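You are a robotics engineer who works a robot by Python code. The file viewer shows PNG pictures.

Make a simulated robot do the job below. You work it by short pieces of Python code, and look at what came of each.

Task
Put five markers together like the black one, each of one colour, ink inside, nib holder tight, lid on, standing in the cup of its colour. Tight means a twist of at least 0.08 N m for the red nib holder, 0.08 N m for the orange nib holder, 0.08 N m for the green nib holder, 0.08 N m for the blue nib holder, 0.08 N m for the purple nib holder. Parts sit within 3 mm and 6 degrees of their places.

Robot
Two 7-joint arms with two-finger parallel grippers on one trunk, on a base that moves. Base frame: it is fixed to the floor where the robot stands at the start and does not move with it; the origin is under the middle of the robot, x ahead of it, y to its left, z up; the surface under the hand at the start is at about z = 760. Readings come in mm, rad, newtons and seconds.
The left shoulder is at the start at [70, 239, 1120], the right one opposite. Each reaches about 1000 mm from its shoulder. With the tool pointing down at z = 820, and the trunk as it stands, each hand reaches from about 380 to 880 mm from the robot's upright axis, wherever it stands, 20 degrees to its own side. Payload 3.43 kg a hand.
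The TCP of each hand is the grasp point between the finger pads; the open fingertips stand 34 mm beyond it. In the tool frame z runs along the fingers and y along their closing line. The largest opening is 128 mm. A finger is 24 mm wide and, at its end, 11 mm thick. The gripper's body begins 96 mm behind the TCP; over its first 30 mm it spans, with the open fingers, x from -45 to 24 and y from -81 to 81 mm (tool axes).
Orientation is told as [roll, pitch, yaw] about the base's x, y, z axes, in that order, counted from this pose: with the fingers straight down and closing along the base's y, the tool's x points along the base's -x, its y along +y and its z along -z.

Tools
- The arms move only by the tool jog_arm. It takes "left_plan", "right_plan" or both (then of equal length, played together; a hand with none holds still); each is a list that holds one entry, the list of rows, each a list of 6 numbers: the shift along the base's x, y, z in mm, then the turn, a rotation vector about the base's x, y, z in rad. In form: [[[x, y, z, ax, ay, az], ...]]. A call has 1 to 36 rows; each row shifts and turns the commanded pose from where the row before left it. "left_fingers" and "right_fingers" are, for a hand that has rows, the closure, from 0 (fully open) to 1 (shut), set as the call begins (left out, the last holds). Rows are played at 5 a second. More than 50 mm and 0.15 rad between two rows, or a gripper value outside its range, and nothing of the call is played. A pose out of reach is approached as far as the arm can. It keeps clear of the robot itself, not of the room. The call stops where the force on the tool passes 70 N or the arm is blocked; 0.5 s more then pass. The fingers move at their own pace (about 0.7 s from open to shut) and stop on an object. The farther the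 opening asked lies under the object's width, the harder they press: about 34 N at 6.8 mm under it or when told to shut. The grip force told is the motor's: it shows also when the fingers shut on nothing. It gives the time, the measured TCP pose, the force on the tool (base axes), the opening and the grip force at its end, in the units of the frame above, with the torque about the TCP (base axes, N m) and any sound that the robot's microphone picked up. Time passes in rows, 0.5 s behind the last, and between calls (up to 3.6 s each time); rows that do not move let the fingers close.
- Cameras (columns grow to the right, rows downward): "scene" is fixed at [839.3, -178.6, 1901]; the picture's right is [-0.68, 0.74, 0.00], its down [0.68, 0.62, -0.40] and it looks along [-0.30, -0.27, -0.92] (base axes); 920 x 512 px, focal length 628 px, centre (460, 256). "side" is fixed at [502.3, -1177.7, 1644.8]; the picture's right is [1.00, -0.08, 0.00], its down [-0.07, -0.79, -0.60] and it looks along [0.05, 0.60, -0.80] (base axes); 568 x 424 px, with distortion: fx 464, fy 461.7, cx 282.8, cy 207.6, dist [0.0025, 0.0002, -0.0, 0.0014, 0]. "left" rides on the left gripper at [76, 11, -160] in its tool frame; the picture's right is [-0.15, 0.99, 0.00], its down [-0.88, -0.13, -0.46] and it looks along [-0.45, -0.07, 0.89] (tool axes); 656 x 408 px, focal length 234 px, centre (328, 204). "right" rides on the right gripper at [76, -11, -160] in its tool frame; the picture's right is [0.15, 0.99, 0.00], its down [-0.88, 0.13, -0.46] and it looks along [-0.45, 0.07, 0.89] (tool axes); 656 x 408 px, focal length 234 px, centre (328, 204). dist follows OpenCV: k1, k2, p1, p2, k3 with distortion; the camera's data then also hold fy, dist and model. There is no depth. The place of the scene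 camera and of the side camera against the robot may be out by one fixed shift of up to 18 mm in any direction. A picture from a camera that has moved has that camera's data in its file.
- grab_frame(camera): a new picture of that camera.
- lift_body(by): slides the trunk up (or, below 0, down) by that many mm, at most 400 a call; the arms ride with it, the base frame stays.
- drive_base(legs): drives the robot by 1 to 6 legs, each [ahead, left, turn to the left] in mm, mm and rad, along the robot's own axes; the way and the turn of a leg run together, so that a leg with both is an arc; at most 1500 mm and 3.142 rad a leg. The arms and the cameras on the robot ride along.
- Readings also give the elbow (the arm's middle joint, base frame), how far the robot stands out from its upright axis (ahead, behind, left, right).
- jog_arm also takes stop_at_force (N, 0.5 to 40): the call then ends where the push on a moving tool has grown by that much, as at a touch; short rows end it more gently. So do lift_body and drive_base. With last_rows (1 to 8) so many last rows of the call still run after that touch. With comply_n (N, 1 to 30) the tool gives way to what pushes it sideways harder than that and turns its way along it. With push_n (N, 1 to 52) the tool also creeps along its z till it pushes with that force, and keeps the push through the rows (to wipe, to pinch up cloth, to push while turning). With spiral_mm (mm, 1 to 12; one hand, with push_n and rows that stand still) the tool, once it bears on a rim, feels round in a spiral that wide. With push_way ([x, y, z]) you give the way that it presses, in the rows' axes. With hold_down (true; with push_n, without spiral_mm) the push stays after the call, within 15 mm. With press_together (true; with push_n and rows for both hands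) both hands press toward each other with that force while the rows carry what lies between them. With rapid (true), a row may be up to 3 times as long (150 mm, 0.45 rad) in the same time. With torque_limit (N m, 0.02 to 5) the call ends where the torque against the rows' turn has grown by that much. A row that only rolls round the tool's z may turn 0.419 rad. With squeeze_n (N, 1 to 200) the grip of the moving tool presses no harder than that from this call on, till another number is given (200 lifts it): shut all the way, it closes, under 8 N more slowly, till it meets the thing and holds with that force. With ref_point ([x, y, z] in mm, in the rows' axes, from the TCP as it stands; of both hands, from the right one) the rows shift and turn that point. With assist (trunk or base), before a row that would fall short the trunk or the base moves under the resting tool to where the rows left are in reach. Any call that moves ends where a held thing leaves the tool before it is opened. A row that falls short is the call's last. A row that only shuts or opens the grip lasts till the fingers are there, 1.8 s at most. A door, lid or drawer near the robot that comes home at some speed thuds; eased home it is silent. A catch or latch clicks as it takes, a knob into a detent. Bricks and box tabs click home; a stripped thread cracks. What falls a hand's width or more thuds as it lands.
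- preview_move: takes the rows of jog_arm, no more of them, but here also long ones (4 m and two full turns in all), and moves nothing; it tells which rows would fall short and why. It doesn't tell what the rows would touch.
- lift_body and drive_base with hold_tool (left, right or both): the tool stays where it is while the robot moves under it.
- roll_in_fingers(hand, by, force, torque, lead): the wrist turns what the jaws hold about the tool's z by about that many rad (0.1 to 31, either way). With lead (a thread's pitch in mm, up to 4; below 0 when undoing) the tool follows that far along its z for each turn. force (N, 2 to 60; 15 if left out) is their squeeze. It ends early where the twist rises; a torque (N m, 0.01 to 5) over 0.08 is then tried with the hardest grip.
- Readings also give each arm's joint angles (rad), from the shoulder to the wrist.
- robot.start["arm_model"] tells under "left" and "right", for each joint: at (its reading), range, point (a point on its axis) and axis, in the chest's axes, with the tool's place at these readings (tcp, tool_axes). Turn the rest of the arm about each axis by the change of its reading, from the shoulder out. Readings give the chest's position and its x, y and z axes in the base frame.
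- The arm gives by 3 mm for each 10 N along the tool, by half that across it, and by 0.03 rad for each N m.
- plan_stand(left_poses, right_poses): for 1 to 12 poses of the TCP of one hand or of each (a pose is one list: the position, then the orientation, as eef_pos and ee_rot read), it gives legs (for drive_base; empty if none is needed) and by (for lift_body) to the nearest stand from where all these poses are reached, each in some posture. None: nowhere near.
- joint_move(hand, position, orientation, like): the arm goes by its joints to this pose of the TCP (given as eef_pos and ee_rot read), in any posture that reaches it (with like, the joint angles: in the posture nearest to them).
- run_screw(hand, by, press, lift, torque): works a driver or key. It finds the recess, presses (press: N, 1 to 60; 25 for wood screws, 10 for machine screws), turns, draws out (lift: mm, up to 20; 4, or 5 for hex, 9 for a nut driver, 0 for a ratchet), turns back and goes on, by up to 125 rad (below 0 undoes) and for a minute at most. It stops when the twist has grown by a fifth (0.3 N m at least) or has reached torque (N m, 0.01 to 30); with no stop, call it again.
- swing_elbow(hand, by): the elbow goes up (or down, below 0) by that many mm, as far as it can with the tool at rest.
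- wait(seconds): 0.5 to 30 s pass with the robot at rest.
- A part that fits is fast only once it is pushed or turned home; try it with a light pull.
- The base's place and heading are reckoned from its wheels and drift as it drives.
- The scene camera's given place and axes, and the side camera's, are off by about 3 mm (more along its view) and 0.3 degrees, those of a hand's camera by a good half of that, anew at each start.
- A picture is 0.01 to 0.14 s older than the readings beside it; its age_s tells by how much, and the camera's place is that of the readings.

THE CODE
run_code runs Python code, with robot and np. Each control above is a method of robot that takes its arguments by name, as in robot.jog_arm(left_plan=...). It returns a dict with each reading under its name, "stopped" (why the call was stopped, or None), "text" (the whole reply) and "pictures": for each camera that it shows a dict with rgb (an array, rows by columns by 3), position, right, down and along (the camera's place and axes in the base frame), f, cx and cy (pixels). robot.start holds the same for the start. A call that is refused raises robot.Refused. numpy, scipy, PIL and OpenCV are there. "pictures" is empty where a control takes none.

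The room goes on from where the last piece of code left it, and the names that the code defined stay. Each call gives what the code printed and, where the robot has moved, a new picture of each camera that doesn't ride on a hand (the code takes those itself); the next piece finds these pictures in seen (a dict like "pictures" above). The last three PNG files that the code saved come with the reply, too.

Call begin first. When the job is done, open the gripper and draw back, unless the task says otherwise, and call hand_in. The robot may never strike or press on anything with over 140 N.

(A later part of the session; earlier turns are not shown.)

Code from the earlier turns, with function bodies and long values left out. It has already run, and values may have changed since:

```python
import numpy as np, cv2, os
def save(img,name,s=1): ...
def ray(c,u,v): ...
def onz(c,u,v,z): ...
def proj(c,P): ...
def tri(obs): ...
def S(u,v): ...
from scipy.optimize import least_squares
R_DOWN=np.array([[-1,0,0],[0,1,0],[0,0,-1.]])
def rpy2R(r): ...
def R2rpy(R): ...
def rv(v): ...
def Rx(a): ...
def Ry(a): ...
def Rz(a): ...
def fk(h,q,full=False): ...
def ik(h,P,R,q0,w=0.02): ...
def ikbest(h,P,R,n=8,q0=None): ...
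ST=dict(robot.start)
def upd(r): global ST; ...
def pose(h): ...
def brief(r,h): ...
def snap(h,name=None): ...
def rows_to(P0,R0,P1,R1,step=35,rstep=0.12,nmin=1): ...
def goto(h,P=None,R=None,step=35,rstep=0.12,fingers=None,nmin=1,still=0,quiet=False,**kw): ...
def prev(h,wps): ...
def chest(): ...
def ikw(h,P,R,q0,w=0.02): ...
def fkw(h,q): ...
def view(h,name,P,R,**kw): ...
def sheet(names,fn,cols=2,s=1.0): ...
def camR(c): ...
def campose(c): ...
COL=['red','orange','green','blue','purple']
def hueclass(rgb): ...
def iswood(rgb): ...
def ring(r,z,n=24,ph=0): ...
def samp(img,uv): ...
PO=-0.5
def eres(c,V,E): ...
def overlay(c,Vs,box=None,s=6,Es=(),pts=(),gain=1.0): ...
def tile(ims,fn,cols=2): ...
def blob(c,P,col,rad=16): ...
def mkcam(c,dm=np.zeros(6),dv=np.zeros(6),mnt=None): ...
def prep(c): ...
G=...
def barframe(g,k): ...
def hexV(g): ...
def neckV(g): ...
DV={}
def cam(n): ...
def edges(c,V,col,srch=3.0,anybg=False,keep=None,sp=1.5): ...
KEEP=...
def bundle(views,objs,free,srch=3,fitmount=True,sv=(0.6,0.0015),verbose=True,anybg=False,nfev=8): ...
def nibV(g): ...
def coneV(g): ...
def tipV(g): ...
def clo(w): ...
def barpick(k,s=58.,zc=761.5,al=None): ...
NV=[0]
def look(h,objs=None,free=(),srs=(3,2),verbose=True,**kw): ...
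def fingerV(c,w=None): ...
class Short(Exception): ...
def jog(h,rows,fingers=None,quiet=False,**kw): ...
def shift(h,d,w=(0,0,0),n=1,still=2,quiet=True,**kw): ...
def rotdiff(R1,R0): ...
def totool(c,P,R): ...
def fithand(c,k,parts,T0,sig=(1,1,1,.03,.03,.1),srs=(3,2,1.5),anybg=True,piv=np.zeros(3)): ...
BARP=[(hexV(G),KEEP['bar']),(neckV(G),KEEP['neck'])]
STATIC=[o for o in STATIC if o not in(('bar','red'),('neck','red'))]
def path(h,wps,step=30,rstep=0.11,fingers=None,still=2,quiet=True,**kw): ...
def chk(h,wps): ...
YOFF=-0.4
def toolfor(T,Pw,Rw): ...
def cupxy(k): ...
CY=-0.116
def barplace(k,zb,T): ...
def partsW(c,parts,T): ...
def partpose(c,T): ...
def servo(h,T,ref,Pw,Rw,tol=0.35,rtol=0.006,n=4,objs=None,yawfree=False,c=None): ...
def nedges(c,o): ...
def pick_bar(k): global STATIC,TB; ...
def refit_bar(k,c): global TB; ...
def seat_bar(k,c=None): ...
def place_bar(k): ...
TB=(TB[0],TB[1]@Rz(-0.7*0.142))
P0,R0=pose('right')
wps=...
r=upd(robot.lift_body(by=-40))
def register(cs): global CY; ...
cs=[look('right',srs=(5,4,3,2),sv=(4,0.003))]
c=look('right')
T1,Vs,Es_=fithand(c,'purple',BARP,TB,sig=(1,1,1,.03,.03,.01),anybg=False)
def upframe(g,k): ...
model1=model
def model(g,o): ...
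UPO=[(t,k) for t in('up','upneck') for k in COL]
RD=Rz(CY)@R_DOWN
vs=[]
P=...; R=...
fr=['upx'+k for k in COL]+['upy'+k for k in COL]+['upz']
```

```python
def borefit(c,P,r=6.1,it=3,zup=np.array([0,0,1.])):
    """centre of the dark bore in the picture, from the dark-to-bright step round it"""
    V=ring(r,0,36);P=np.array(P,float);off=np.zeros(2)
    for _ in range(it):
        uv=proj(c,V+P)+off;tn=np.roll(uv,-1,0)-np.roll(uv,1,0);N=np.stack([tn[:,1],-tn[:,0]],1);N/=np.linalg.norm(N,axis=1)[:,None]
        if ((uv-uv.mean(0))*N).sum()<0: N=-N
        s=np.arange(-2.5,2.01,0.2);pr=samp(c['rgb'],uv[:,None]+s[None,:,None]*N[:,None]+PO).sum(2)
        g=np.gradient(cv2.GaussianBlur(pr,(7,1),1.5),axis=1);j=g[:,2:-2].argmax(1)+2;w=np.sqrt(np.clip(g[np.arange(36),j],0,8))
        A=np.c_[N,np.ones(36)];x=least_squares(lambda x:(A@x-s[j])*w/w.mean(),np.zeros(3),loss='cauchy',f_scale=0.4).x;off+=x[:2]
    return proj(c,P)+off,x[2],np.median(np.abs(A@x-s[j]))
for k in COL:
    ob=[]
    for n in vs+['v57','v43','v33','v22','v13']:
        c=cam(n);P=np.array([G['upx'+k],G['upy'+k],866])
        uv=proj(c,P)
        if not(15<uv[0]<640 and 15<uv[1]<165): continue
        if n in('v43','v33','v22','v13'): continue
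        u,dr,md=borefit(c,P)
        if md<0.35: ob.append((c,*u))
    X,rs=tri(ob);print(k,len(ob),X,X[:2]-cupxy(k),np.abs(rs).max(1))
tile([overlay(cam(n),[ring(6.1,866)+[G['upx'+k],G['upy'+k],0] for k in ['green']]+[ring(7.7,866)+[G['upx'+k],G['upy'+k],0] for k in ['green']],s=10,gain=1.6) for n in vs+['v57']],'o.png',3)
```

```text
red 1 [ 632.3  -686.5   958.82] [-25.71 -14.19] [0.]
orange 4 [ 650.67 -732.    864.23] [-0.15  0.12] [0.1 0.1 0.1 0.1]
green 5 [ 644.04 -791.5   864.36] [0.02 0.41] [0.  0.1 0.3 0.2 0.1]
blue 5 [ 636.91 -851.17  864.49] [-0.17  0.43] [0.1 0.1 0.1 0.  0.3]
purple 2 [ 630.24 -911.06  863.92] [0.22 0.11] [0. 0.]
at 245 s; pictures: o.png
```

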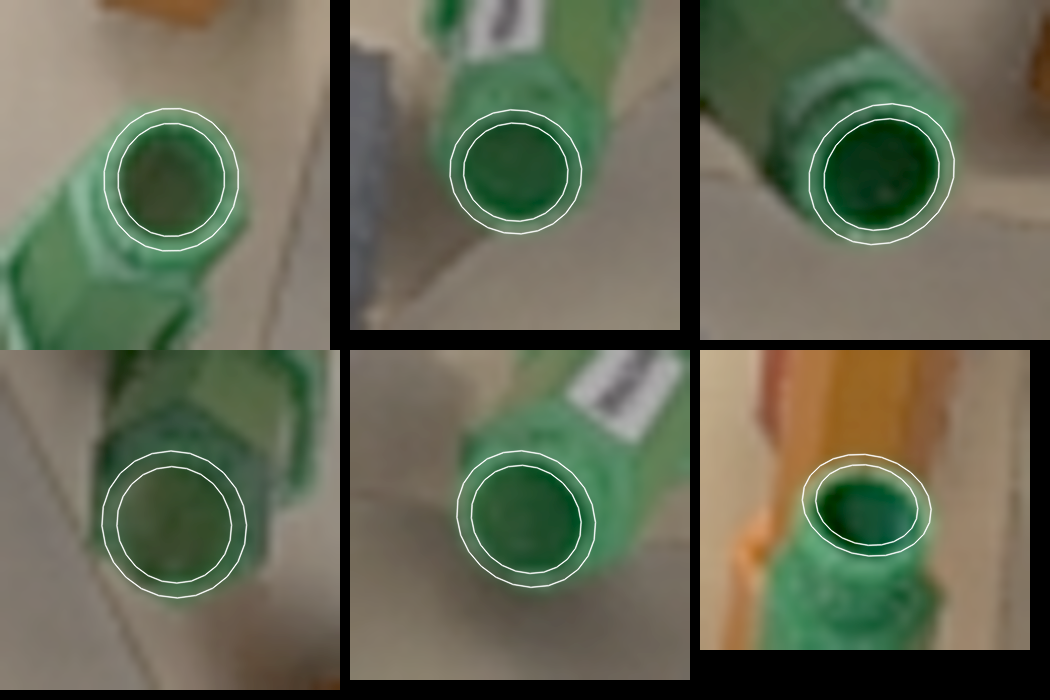

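```python
G['upz']=770.15;ZN=864.3
for sr in(2,): Es=bundle(vs+['v57'],STATIC+UPO,['upx'+k for k in COL]+['upy'+k for k in COL],sr,fitmount=False)
G['upxorange'],G['upyorange']=650.67,-732.;G['upxgreen'],G['upygreen']=644.04,-791.5;G['upxblue'],G['upyblue']=636.91,-851.17;G['upxpurple'],G['upypurple']=630.24,-911.06
print(G['upxred']-G['cupxred'],G['upyred']-G['cupyred'])
RUP=R_DOWN.copy()  # part frame (z up) seen in the tool frame
def inktop(k): return np.array([G['inkx'+k]+G['inka'+k]*16,G['inky'+k]+G['inkb'+k]*16,G['inkz']])
def Tgrip(zt): return (np.array([0,YOFF,zt]),R_DOWN.T.copy())
def pick_ink(k):
    global STATIC,TI
    T=Tgrip(34-16.);Rw=Rz(CY)
    P,R=toolfor(T,inktop(k)+[0,0,28],Rw);P0,R0=pose('right')
    wps=[((P0[0],P0[1],max(P0[2],945)),R0),((P[0],P[1],945),R),(P,R)]
    chk('right',wps);path('right',wps,fingers=clo(26))
    fr=['inkx'+k,'inky'+k];old=inktop(k)
    c=look('right',free=fr);print('ink moved',inktop(k)-old,nedges(c,('ink',k)))
    assert nedges(c,('ink',k))>20
    c=servo('right',T,(0,0,0),inktop(k)+[0,0,20],Rw,c=c,tol=0.7,n=2)
    r=shift('right',inktop(k)-c['pt'],n=5,stop_at_force=3);assert not r['stopped']
    c=servo('right',T,(0,0,0),inktop(k),Rw,tol=0.5,n=3)
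    save(overlay(c,[model(G,o) for o,E in c['Es']]+fingerV(c),box=[230,80,430,250],s=4,gain=1.4),'o0.png')
    z=np.array([G['inka'+k],G['inkb'+k],1.])*[0.5,0.5,1];z/=np.linalg.norm(z)
    p,Rr=totool(c,inktop(k),rv(np.cross([0,0,1],z))@Rw);zt=Rr[:,2].copy();zt[1]=0;zt/=np.linalg.norm(zt)
    TI=(np.array([p[0],YOFF,p[2]]),rv(np.cross([0,0,-1],zt))@R_DOWN.T);print('in tool',p,Rr[:,2]*1000)
    jog('right',[[0]*6]*6,fingers=1,squeeze_n=15)
    STATIC=[o for o in STATIC if o!=('ink',k)]
    r=shift('right',(0,0,32),n=8,still=0,stop_at_force=8,quiet=False);assert not r['stopped']
    shift('right',(0,0,30),n=2)
    return look('right')
c=pick_ink('red')
def inkV(L): return np.vstack([ring(G['inkr'],-L),ring(G['inkr'],0)])
tile([overlay(c,partsW(c,[(inkV(L),None)],TI),box=[300,110,370,220],s=8,gain=1.4) for L in (90,100)],'o1.png')
```

```text
edges 3075 median abs 0.202
-0.3304289725617764 0.3598730571225133
v63 P [ 550.01 -810.75  913.71] rpy [-0.003, 0.0006, -0.1121] dv [-0.7   0.05  0.64] n 465 med 0.14
ink moved [-0.36 -0.06  0.  ] 39
  servo v63 err [ 0.71  0.12 -9.73] [0.0029, -0.0009, -0.0034] n 465
  servo v64 err [-1.77 -0.54  0.46] [0.0022, -0.0019, -0.0031] n 492
  servo v65 err [ 0.03  0.3  -0.58] [0.0023, -0.0007, -0.0032] n 502
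  servo v66 err [0.58 0.22 0.14] [0.0026, -0.0008, -0.0032] n 528
  servo v67 err [0.57 0.36 0.22] [0.0022, -0.0011, -0.0033] n 542
  servo v68 err [-0.6  -0.28  0.12] [0.0023, -0.0011, -0.0034] n 539
  servo v69 err [-0.07  0.03  0.2 ] [0.002, -0.0005, -0.0035] n 537
in tool [ 0.07 -0.38 17.8 ] [    2.22    -0.35 -1000.  ]
right pos [ 550.3 -811.1  883.3] rot [-0.001, 0.004, -0.115] F [1.4, -0.1, 0.6] T [-0.05, 0.0, 0.01] w 11.0 gf 13.1 stop None
right pos [ 550.4 -811.7  914.9] rot [-0.001, 0.004, -0.115] F [-0.6, -0.3, -1.3] T [-0.01, 0.0, 0.03] w 11.0 gf 13.0 stop None
v70 P [ 550.41 -810.62  946.49] rpy [-0.002, 0.0035, -0.1125] dv [ 0.58  0.33 -0.83] n 374 med 0.11
at 258 s; pictures: scene, side, o0.png, o1.png
```

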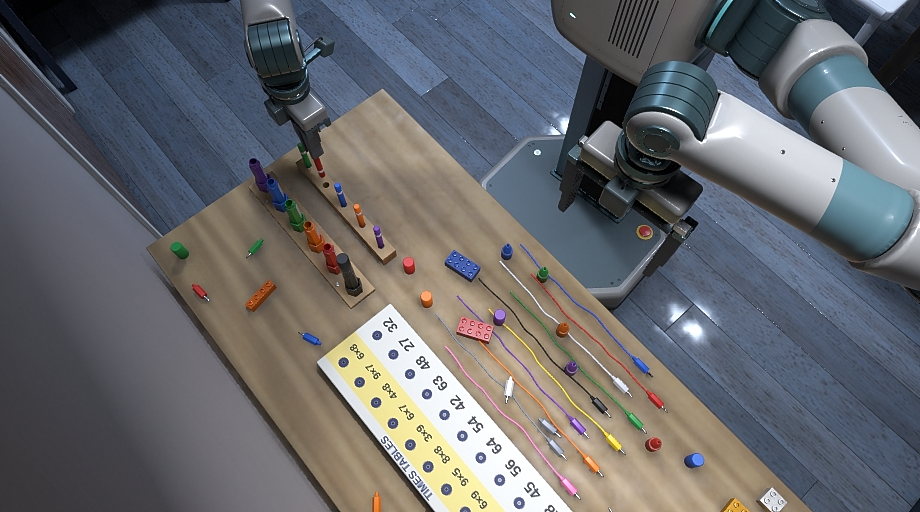

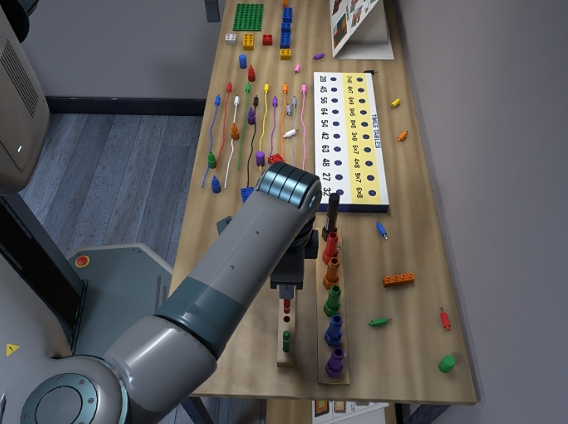

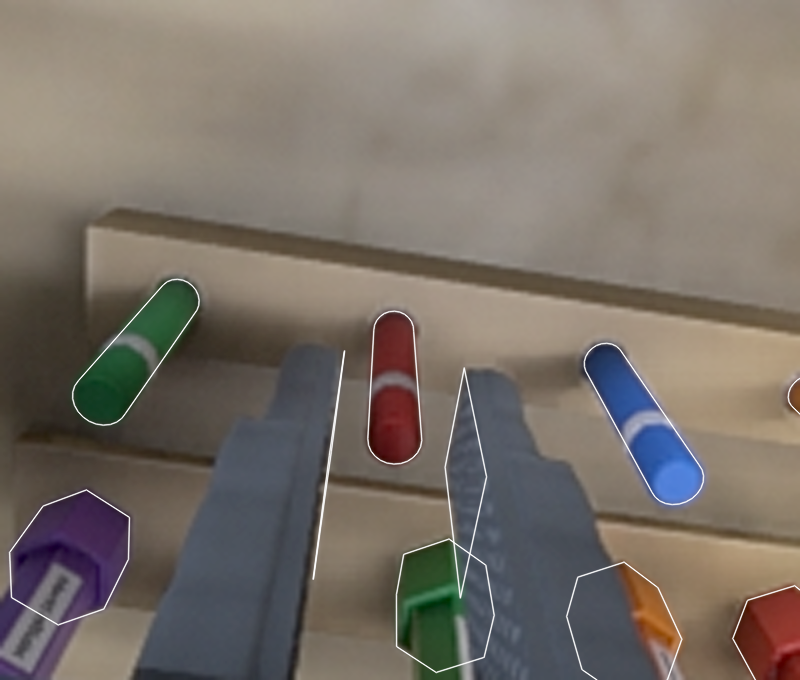

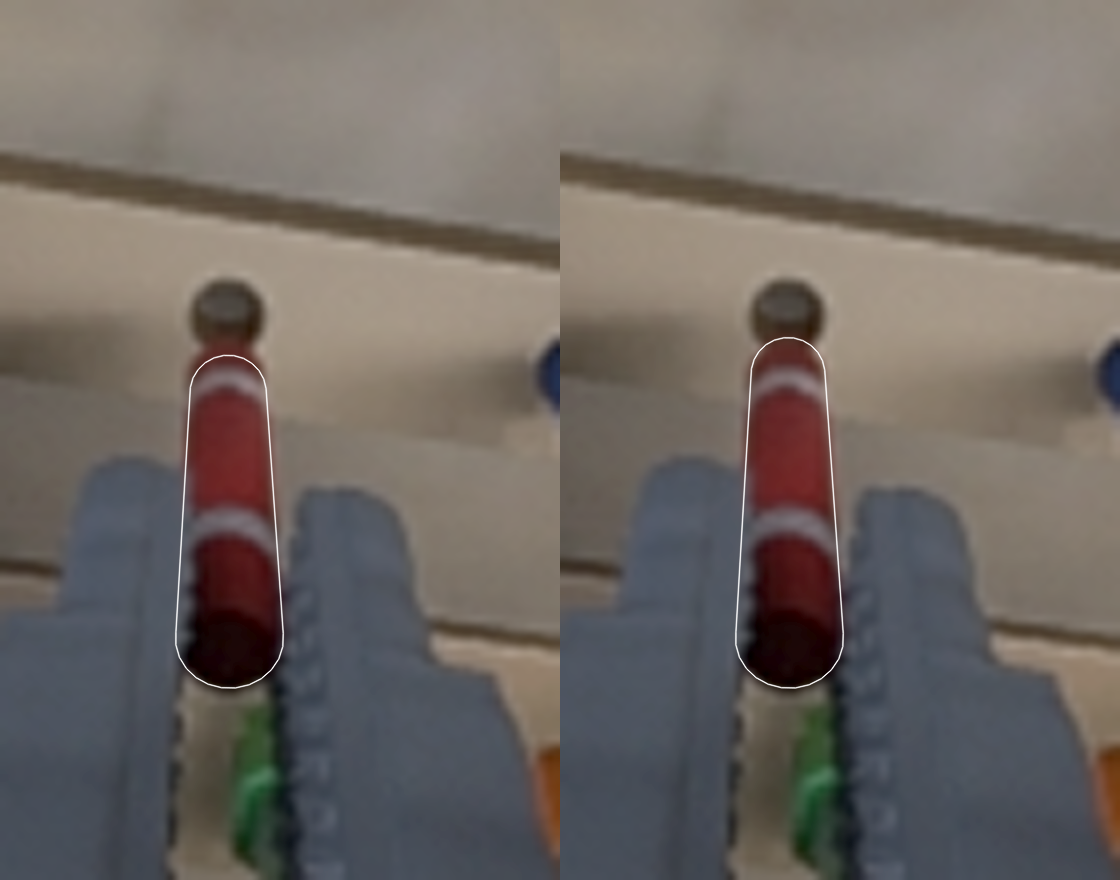

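```python
INKL=101.
def necktop(k): return np.array([G['upx'+k],G['upy'+k],ZN])
def over_neck(k,T,ref,dz,zsafe=890.):
    """carry the held part so that its point ref is dz above the neck's rim"""
    ref=np.array(ref,float);Rw=Rz(CY)
    P,R=toolfor(T,necktop(k)+[0,0,dz]-ref,Rw);P0,R0=pose('right');zs=P[2]-dz-ZN+zsafe
    wps=[((P0[0],P0[1],max(P0[2],zs)),R0),((P[0],P[1],max(zs,P[2])),R),(P,R)]
    chk('right',wps);path('right',wps)
    return look('right')
def borenow(c,k,apply=True):
    u,dr,md=borefit(c,necktop(k));X=onz(c,*u,ZN);print('  bore',k,X[:2]-necktop(k)[:2],round(dr,2),round(md,2))
    if apply and md<0.3 and abs(dr)<1.0 and np.linalg.norm(X-necktop(k))<2.5: G['upx'+k],G['upy'+k]=X[:2]
k='red'
c=over_neck(k,TI,(0,0,-INKL),62,zsafe=926)
borenow(c,k)
TI1,Vs,Es_=fithand(c,k,[(inkV(INKL),None)],TI,sig=(.3,.3,.3,.006,.006,.001),anybg=False)
im1=overlay(c,Vs+[ring(6.1,0)+necktop(k)],box=[295,100,375,220],s=7,gain=1.4,Es=Es_)
c=servo('right',TI,(0,0,-INKL),necktop(k)+[0,0,5],Rz(CY),c=c,tol=0.4,n=4)
tile([im1,overlay(c,partsW(c,[(inkV(INKL),None)],TI)+[ring(6.1,0)+necktop(k)],box=[295,100,375,220],s=7,gain=1.4)],'o1.png')
```

```text
v71 P [ 658.01 -668.96 1043.66] rpy [-0.004, -0.0016, -0.1115] dv [-0.44  0.51 -0.18] n 287 med 0.14
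  bore red [-0.02  0.26] 0.37 0.17
  in hand: change [-0.23  0.02 -0.09] [0.001, -0.002, -0.0] n 38 med 0.13
  servo v71 err [ -0.6   -1.82 -55.56] [0.0044, 0.0033, -0.004] n 287
  servo v72 err [-0.87  1.6   0.27] [-0.0018, -0.0019, 0.0051] n 362
  servo v73 err [-0.54 -0.46  0.28] [-0.0016, -0.0016, 0.0048] n 361
  servo v74 err [ 0.07  0.32 -0.73] [0.0059, 0.0029, -0.0038] n 363
at 264 s; pictures: scene, side, o1.png
```

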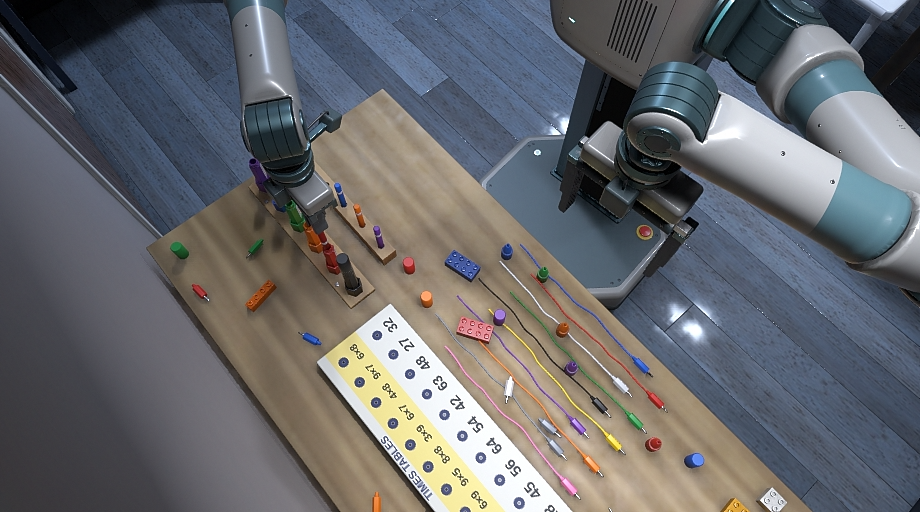

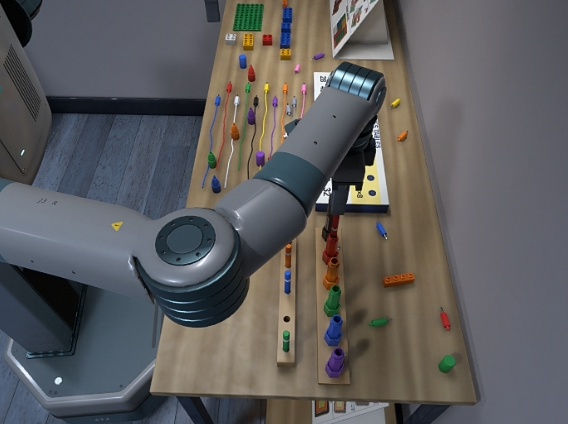

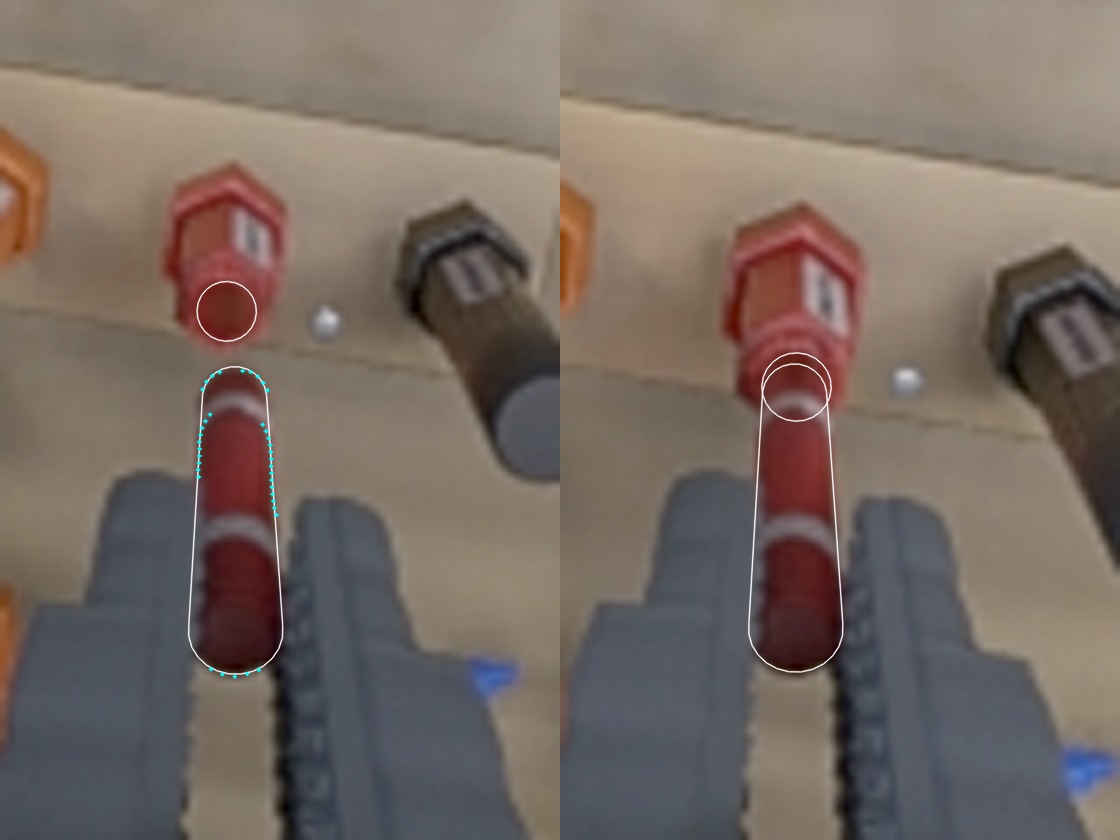

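```python
r=shift('right',(0,0,-16),n=12,still=0,stop_at_force=2.5,quiet=False)
c=look('right');p,Rr=partpose(c,TI);print('rod end',p+Rr@[0,0,-INKL]-necktop(k))
if not r['stopped']:
    dz=c['P'][2]-(ZN+34+2.0)
    r=shift('right',(0,0,-dz),n=18,still=0,stop_at_force=4,quiet=False)
    c=look('right');p,Rr=partpose(c,TI);print('rod end',p+Rr@[0,0,-INKL]-necktop(k),'top',p)
save(overlay(c,partsW(c,[(inkV(INKL),None)],TI)+[ring(6.1,0)+necktop(k)],box=[280,100,390,220],s=7,gain=1.4),'o1.png')
```

```text
right pos [ 657.4 -672.   972.8] rot [-0.006, -0.002, -0.112] F [-0.4, 0.1, 0.0] T [0.01, 0.0, 0.02] w 11.0 gf 13.2 stop None
v75 P [ 657.23 -671.77  973.06] rpy [-0.0056, -0.001, -0.1117] dv [0.05 0.88 0.26] n 396 med 0.13
rod end [ -0.26  -1.16 -10.03]
right pos [ 657.6 -671.9  901.1] rot [-0.001, -0.006, -0.113] F [0.9, -1.4, -0.3] T [-0.01, 0.06, 0.01] w 11.0 gf 13.2 stop None
v76 P [ 657.24 -671.33  900.71] rpy [-0.0007, -0.005, -0.1116] dv [-0.56  0.08  0.07] n 466 med 0.15
rod end [  0.28  -0.2  -82.39] top [ 657.21 -671.74  882.91]
at 271 s; pictures: scene, side, o1.png
```

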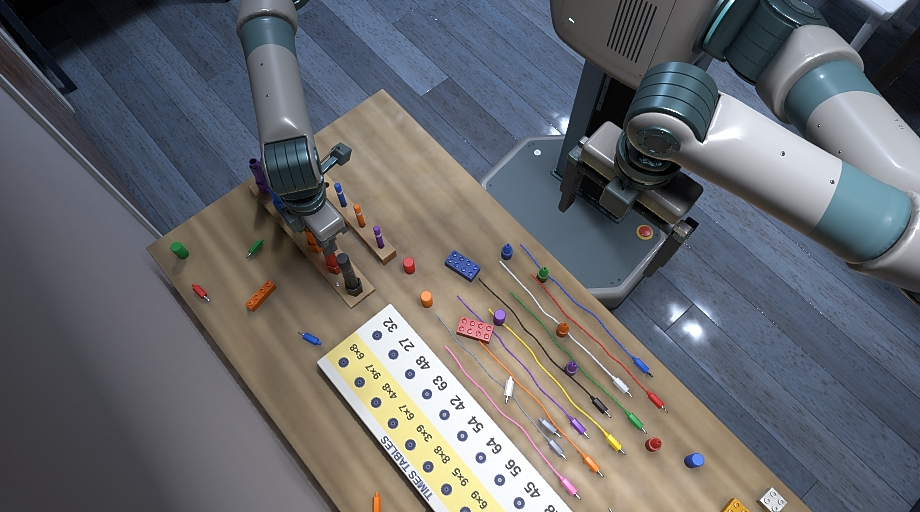

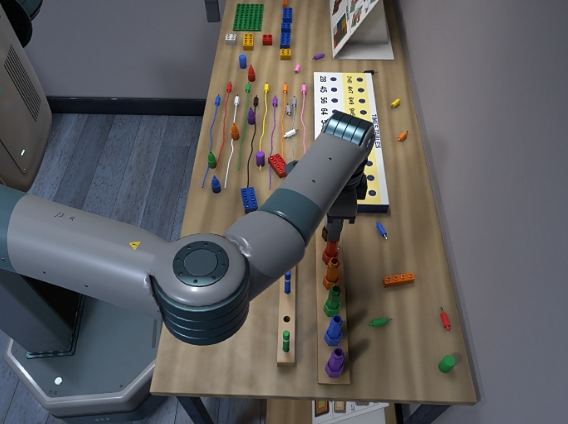

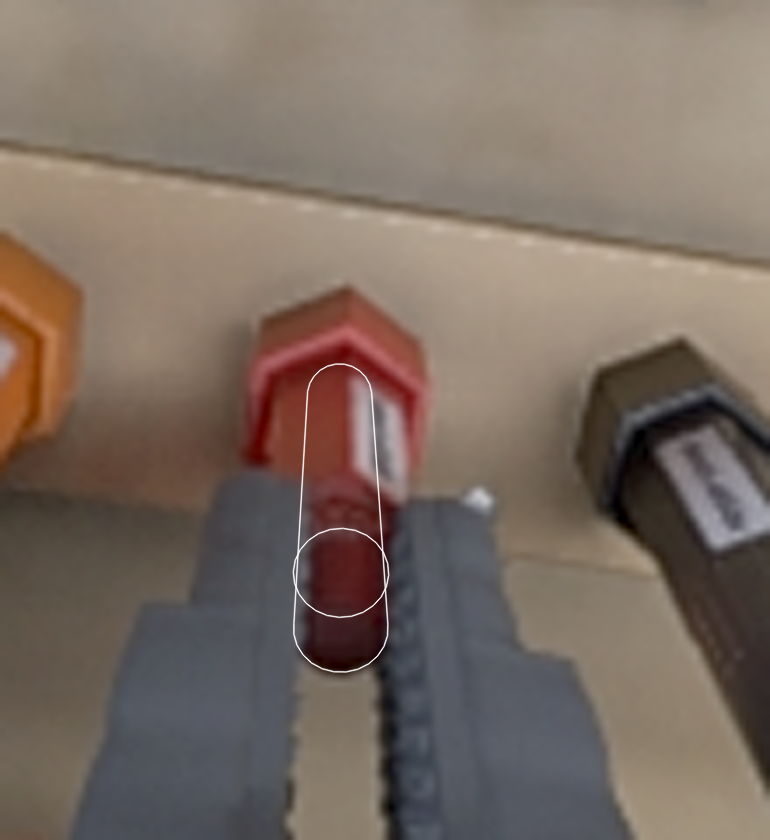

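```python
jog('right',[[0]*6]*5,fingers=clo(26))
shift('right',(0,0,25),n=2)
c=look('right');c1=c
goto('right',(640,-740,935),Rz(-1.0)@Ry(0.5)@R_DOWN,still=2,quiet=True)
c2=look('right')
def rodin(k,z): return np.vstack([ring(G['inkr'],ZN),ring(G['inkr'],z)])+[G['upx'+k],G['upy'+k],0]
tile([overlay(cc,[ring(G['inkr'],z)+[G['upx'+k],G['upy'+k],0] for z in (ZN,874)],s=12,gain=1.4) for cc in (c1,c2)],'o1.png')
```

```text
right pos [ 657.9 -672.1  901.1] rot [-0.001, -0.004, -0.111] F [-0.1, 0.1, 0.3] T [-0.01, 0.02, 0.03] w 25.8 gf 0.1 stop None
v77 P [ 657.07 -671.63  926.21] rpy [-0.0006, -0.0041, -0.1118] dv [-0.6   0.24  0.96] n 420 med 0.13
v78 P [ 639.83 -741.41  934.58] rpy [0.0009, 0.4996, -1.0009] dv [-0.14  0.07  0.65] n 262 med 0.14
at 275 s; pictures: scene, side, o1.png
```

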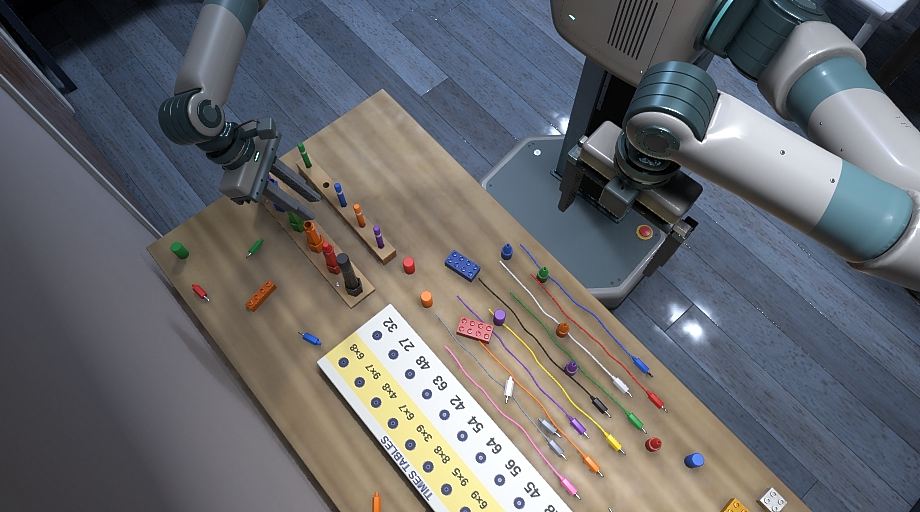

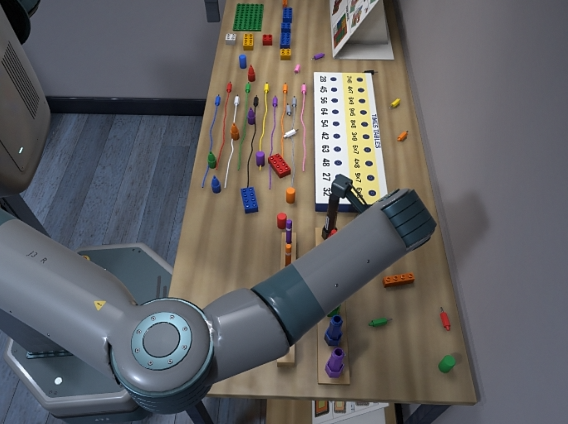

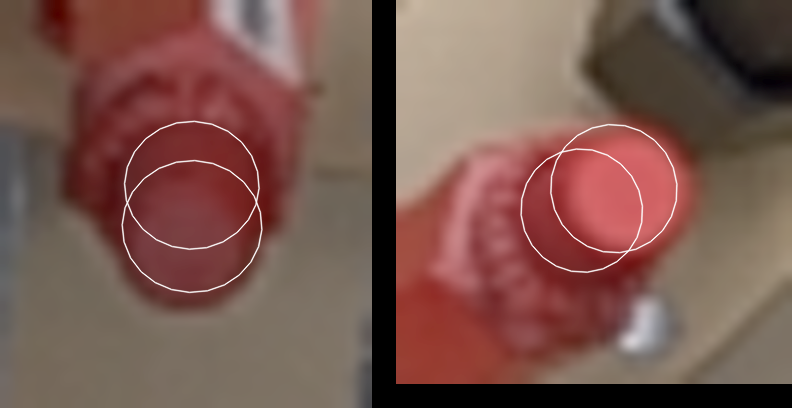

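```python
GRIPI=11.
def pick_ink(k):
    global STATIC,TI
    T=Tgrip(34-GRIPI);Rw=Rz(CY)
    P,R=toolfor(T,inktop(k)+[0,0,22],Rw);P0,R0=pose('right')
    wps=[((P0[0],P0[1],max(P0[2],965)),R0),((P[0],P[1],965),R),(P,R)]
    chk('right',wps);path('right',wps,fingers=clo(26))
    fr=['inkx'+k,'inky'+k];old=inktop(k)
    c=look('right',free=fr);print('ink moved',inktop(k)-old,nedges(c,('ink',k)))
    assert nedges(c,('ink',k))>20
    c=servo('right',T,(0,0,0),inktop(k)+[0,0,16],Rw,c=c,tol=1.0,n=1)
    r=shift('right',inktop(k)-c['pt'],n=5,stop_at_force=3);assert not r['stopped']
    c=servo('right',T,(0,0,0),inktop(k),Rw,tol=0.5,n=3)
    z=np.array([G['inka'+k],G['inkb'+k],1.])*[0.5,0.5,1];z/=np.linalg.norm(z)
    p,Rr=totool(c,inktop(k),rv(np.cross([0,0,1],z))@Rw);zt=Rr[:,2].copy();zt[1]=0;zt/=np.linalg.norm(zt)
    TI=(np.array([p[0],YOFF,p[2]]),rv(np.cross([0,0,-1],zt))@R_DOWN.T);print('in tool',p,Rr[:,2]*1000)
    jog('right',[[0]*6]*6,fingers=1,squeeze_n=15)
    STATIC=[o for o in STATIC if o!=('ink',k)]
    r=shift('right',(0,0,32),n=8,still=0,stop_at_force=8,quiet=False);assert not r['stopped']
    assert 10<ST['right_grip_width']<12
def servo(h,T,ref,Pw,Rw,tol=0.35,rtol=0.009,n=4,objs=None,c=None,ztol=1.0,verbose=True):
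    for i in range(n+1):
        if c is None or i>0: c=look(h,objs,verbose=False)
        p,Rr=partpose(c,T);pt=p+Rr@np.array(ref,float)
        w=rotdiff(Rw,Rr);d=np.array(Pw,float)-pt
        if verbose: print('  servo',c['name'],'err',d,np.round(w,4).tolist(),'n',sum(len(E[0]) for o,E in c['Es']))
        if (np.linalg.norm(d[:2])<tol and abs(d[2])<ztol and np.abs(w[:2]).max()<rtol and abs(w[2])<0.015) or i==n: break
        if np.abs(w).max()<rtol*0.8: w=np.zeros(3)
        dd=d-(rv(w)@(pt-c['P'])-(pt-c['P']))
        if np.linalg.norm(dd)<2 and not w.any(): dd*=0.75
        shift(h,dd,w,n=max(1,int(np.ceil(np.linalg.norm(dd)/12))))
    c['pt']=pt
    return c
def put_ink(k):
    global TI
    c=over_neck(k,TI,(0,0,-INKL),62,zsafe=926)
    borenow(c,k)
    TI1,Vs,Es_=fithand(c,k,[(inkV(INKL),None)],TI,sig=(.3,.3,.3,.006,.006,.001),anybg=False)
    im1=overlay(c,Vs+[ring(6.1,0)+necktop(k)],box=[295,100,375,220],s=5,gain=1.4,Es=Es_)
    e0=TI[0]+TI[1]@[0,0,-INKL];e1=TI1[0]+TI1[1]@[0,0,-INKL];print('  end shift',e1-e0)
    assert np.linalg.norm(e1-e0)<2
    TI=TI1
    c=servo('right',TI,(0,0,-INKL),necktop(k)+[0,0,4],Rz(CY),c=c,tol=0.45,n=4)
    im2=overlay(c,partsW(c,[(inkV(INKL),None)],TI)+[ring(6.1,0)+necktop(k)],box=[295,100,375,220],s=5,gain=1.4)
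    tile([im1,im2],'ink_%s.png'%k)
    r=shift('right',(0,0,-14),n=10,still=0,stop_at_force=2.5,quiet=False);assert not r['stopped']
    c=look('right');dz=c['P'][2]-(ZN+34+6.0)
    r=shift('right',(0,0,-dz),n=18,still=0,stop_at_force=4)
    if not r['stopped']: r=shift('right',(0,0,-5),n=6,stop_at_force=2.5)
    c=look('right');p,Rr=partpose(c,TI);print('rod top',p,'fingertips',c['P'][2]-34)
    assert p[2]<881
    jog('right',[[0]*6]*5,fingers=clo(26))
    shift('right',(0,0,25),n=2)
    c=look('right')
    tile([im1,im2,overlay(c,[ring(G['inkr'],z)+[G['upx'+k],G['upy'+k],0] for z in (ZN,877.5)],box=[295,100,375,220],s=5,gain=1.4)],'ink_%s.png'%k,3)
pick_ink('orange');put_ink('orange')
```

```text
v79 P [ 565.04 -691.51  910.83] rpy [-0.007, 0.0026, -0.1076] dv [0.32 0.8  0.5 ] n 401 med 0.13
ink moved [ 0.22 -0.15  0.  ] 35
  servo v79 err [ 0.32  0.01 -5.85] [0.0067, -0.0033, -0.008] n 401
  servo v80 err [-0.24  0.31 -0.46] [-0.0059, -0.0042, 0.0009] n 421
  servo v81 err [-0.71  0.72 -0.79] [-0.0054, -0.0041, 0.0012] n 406
  servo v82 err [ 0.21 -0.38 -0.79] [-0.0054, -0.0034, 0.0007] n 401
in tool [-0.26 -0.76 23.78] [   4.34    4.63 -999.98]
right pos [ 565.5 -691.6  888.9] rot [0.008, 0.005, -0.118] F [-0.5, -0.7, -0.5] T [0.03, 0.0, 0.03] w 10.9 gf 13.2 stop None
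right pos [ 565.4 -690.1  920.6] rot [0.008, 0.003, -0.118] F [0.0, -0.3, -0.2] T [0.03, -0.02, -0.02] w 10.9 gf 13.0 stop None
v83 P [ 650.93 -732.73 1052.19] rpy [-0.0017, 0.0021, -0.1149] dv [-0.17  0.23 -0.25] n 290 med 0.17
  bore orange [-0.09  0.34] 0.23 0.13
  in hand: change [ 0.   -0.15  0.01] [-0.005, 0.0, 0.0] n 26 med 0.2
  end shift [ 0.02 -0.63  0.  ]
  servo v83 err [ -0.61   2.35 -59.11] [0.0067, 0.0013, -0.0006] n 290
  servo v84 err [ 0.04 -0.79  0.45] [0.0071, 0.0007, -0.0001] n 336
  servo v85 err [-0.38 -0.13 -0.13] [0.0066, 0.0014, -0.0006] n 341
right pos [ 649.6 -731.9  978. ] rot [-0.001, 0.001, -0.115] F [0.2, -0.3, -0.7] T [0.0, 0.02, -0.03] w 10.8 gf 13.1 stop None
v86 P [ 650.44 -731.78  978.37] rpy [-0.0015, 0.0015, -0.1152] dv [0.51 0.36 0.29] n 373 med 0.16
v87 P [ 649.98 -731.57  900.69] rpy [-0.0019, 0.0015, -0.1152] dv [-0.06  1.02  0.7 ] n 459 med 0.14
rod top [ 650.13 -732.19  876.9 ] fingertips 866.6868820965591
right pos [ 650.6 -729.7  900.2] rot [-0.001, 0.001, -0.115] F [0.3, -0.4, 0.0] T [0.03, 0.02, 0.01] w 25.9 gf 0.0 stop None
v88 P [ 649.07 -732.15  925.27] rpy [-0.002, 0.0018, -0.1158] dv [-0.95  0.23 -0.18] n 419 med 0.13
at 301 s; pictures: scene, side, ink_orange.png
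```

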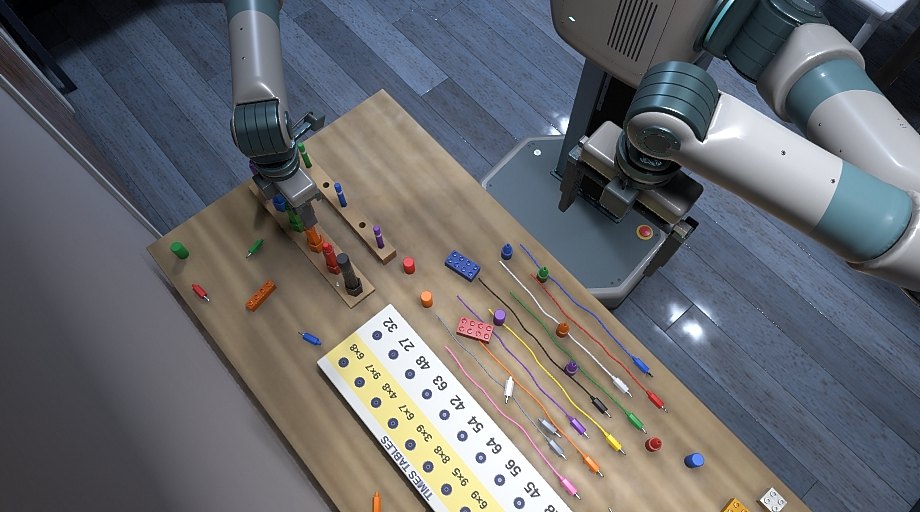

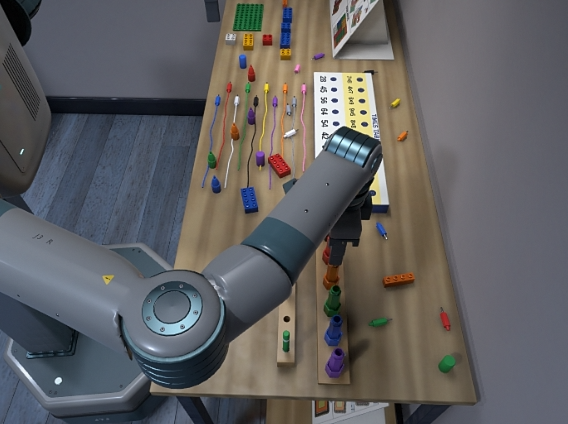

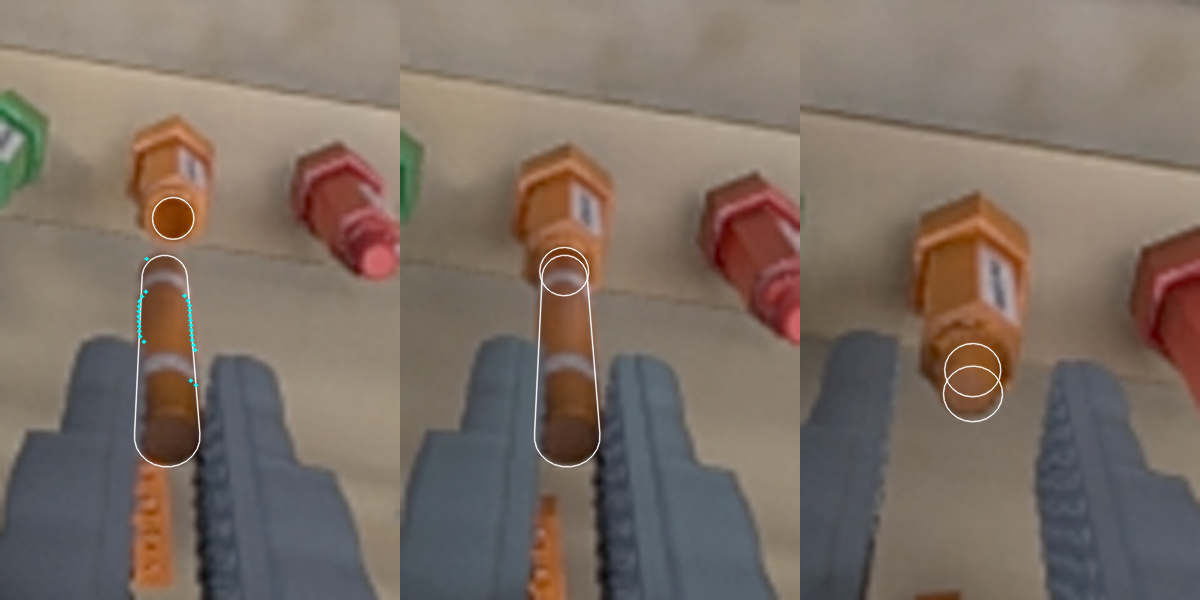

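```python
GRIPI=10.
for k in('green','blue'):
    print('==',k);pick_ink(k);put_ink(k)
```

```text
== green
v89 P [ 544.75 -870.58  909.94] rpy [0.0031, 0.0005, -0.1154] dv [-0.47  0.42  0.27] n 416 med 0.12
ink moved [-0.44  0.13  0.  ] 39
  servo v89 err [-1.07  0.3  -3.96] [-0.0032, -0.0002, -0.0002] n 416
  servo v90 err [-0.16 -0.24 -0.4 ] [-0.0029, 0.0009, -0.0001] n 410
  servo v91 err [-0.07 -0.83 -0.42] [-0.003, 0.0011, -0.0004] n 450
  servo v92 err [-0.16 -0.01 -0.59] [-0.0026, 0.0004, -0.0005] n 459
in tool [ 0.16 -0.43 24.59] [    0.89     1.85 -1000.  ]
right pos [ 543.6 -870.4  890.4] rot [0.004, 0.003, -0.116] F [0.2, 0.3, 0.0] T [0.0, -0.03, 0.02] w 10.7 gf 14.7 stop None
right pos [ 542.9 -870.7  922.3] rot [0.004, 0.003, -0.116] F [-0.5, 0.7, -0.2] T [0.02, -0.02, -0.02] w 10.7 gf 13.8 stop None
v93 P [ 644.01 -790.63 1053.02] rpy [-0.0006, 0.0017, -0.1152] dv [-0.5   0.54 -0.45] n 250 med 0.17
  bore green [-0.1   0.51] 0.37 0.12
  in hand: change [-0.13 -0.12 -0.03] [-0.002, -0.004, 0.0] n 34 med 0.07
  end shift [-0.58 -0.28 -0.03]
  servo v93 err [ -0.28   0.42 -59.16] [0.0026, 0.0033, -0.0003] n 250
  servo v94 err [-0.39  0.03 -0.06] [0.0033, 0.0036, -0.0003] n 301
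right pos [ 643.2 -789.6  980.8] rot [0.001, 0.0, -0.114] F [-0.1, 0.1, -0.2] T [-0.01, -0.02, -0.01] w 10.7 gf 14.5 stop None
v95 P [ 643.61 -789.78  979.74] rpy [-0.0002, 0.001, -0.1153] dv [-0.03  0.2  -0.42] n 314 med 0.13
v96 P [ 644.29 -789.82  900.7 ] rpy [-0.0014, -0.0006, -0.115] dv [0.31 0.5  0.85] n 387 med 0.14
rod top [ 644.22 -790.37  876.14] fingertips 866.6998423871647
right pos [ 644.  -789.6  900.2] rot [-0.001, 0.0, -0.114] F [0.6, 0.2, -0.1] T [0.0, 0.02, 0.01] w 26.0 gf 0.0 stop None
v97 P [ 644.93 -789.56  924.55] rpy [-0.002, -0.0002, -0.1152] dv [ 0.26  0.51 -0.33] n 363 med 0.13
== blue
v98 P [ 558.3  -752.12  910.14] rpy [-0.0028, 0.0002, -0.1151] dv [0.28 0.63 0.14] n 282 med 0.11
ink moved [-0.3  -0.13  0.  ] 38
  servo v98 err [-0.56  0.95 -4.16] [0.0027, -0.0005, -0.0004] n 282
  servo v99 err [-0.58 -0.55 -0.4 ] [0.002, -0.0009, -0.0004] n 299
  servo v100 err [ 0.94 -0.6  -0.69] [0.0024, -0.0003, -0.0005] n 320
  servo v101 err [ 0.01 -0.68 -0.56] [0.0017, -0.002, -0.0006] n 328
  servo v102 err [-0.2  -0.01  0.27] [0.0018, -0.0003, -0.0005] n 329
in tool [ 0.19 -0.44 23.73] [   -0.14    -0.97 -1000.  ]
right pos [ 558.  -752.3  889.5] rot [-0.003, 0.004, -0.116] F [0.2, 0.4, 0.3] T [0.0, 0.01, 0.03] w 10.9 gf 14.2 stop None
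right pos [ 558.1 -750.4  921.6] rot [-0.001, 0.004, -0.116] F [-1.0, 0.5, -0.8] T [-0.01, 0.0, -0.04] w 10.9 gf 14.3 stop None
v103 P [ 636.95 -851.5  1050.68] rpy [-0.0006, -0.0042, -0.1152] dv [-0.52  0.31 -0.07] n 230 med 0.14
  bore blue [-0.25  0.08] 0.06 0.15
  in hand: change [-0.07  0.08 -0.01] [0.004, -0.002, -0.0] n 28 med 0.07
  end shift [-0.31  0.46 -0.02]
  servo v103 err [ -0.91   0.5  -57.67] [-0.0023, 0.0068, -0.0004] n 230
  servo v104 err [-0.03  0.81 -1.62] [-0.0017, 0.0082, -0.0004] n 256
  servo v105 err [ 0.71 -0.12  0.98] [-0.0036, -0.0053, -0.0006] n 265
  servo v106 err [-0.18  0.38  0.21] [-0.0038, -0.0056, -0.0004] n 263
right pos [ 637.7 -851.   977.9] rot [-0.002, 0.007, -0.116] F [0.9, -0.2, -0.7] T [0.02, 0.03, -0.02] w 10.9 gf 13.9 stop None
v107 P [ 638.03 -851.22  977.99] rpy [-0.0012, 0.0079, -0.1145] dv [-0.24 -0.61  0.6 ] n 273 med 0.14
v108 P [ 637.69 -850.67  900.07] rpy [-0.0017, 0.0068, -0.114] dv [-1.14  0.27  0.02] n 322 med 0.16
rod top [ 637.37 -851.    876.36] fingertips 866.0686942864452
right pos [ 638.4 -849.6  899.8] rot [-0.01, 0.0, -0.116] F [-0.6, -0.3, 0.3] T [-0.02, 0.0, 0.0] w 26.0 gf 0.0 stop None
v109 P [ 636.5  -850.15  925.01] rpy [-0.0072, 0.0, -0.1144] dv [0.2  0.63 0.62] n 328 med 0.16
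at 352 s; pictures: scene, side, ink_green.png, ink_blue.png
```

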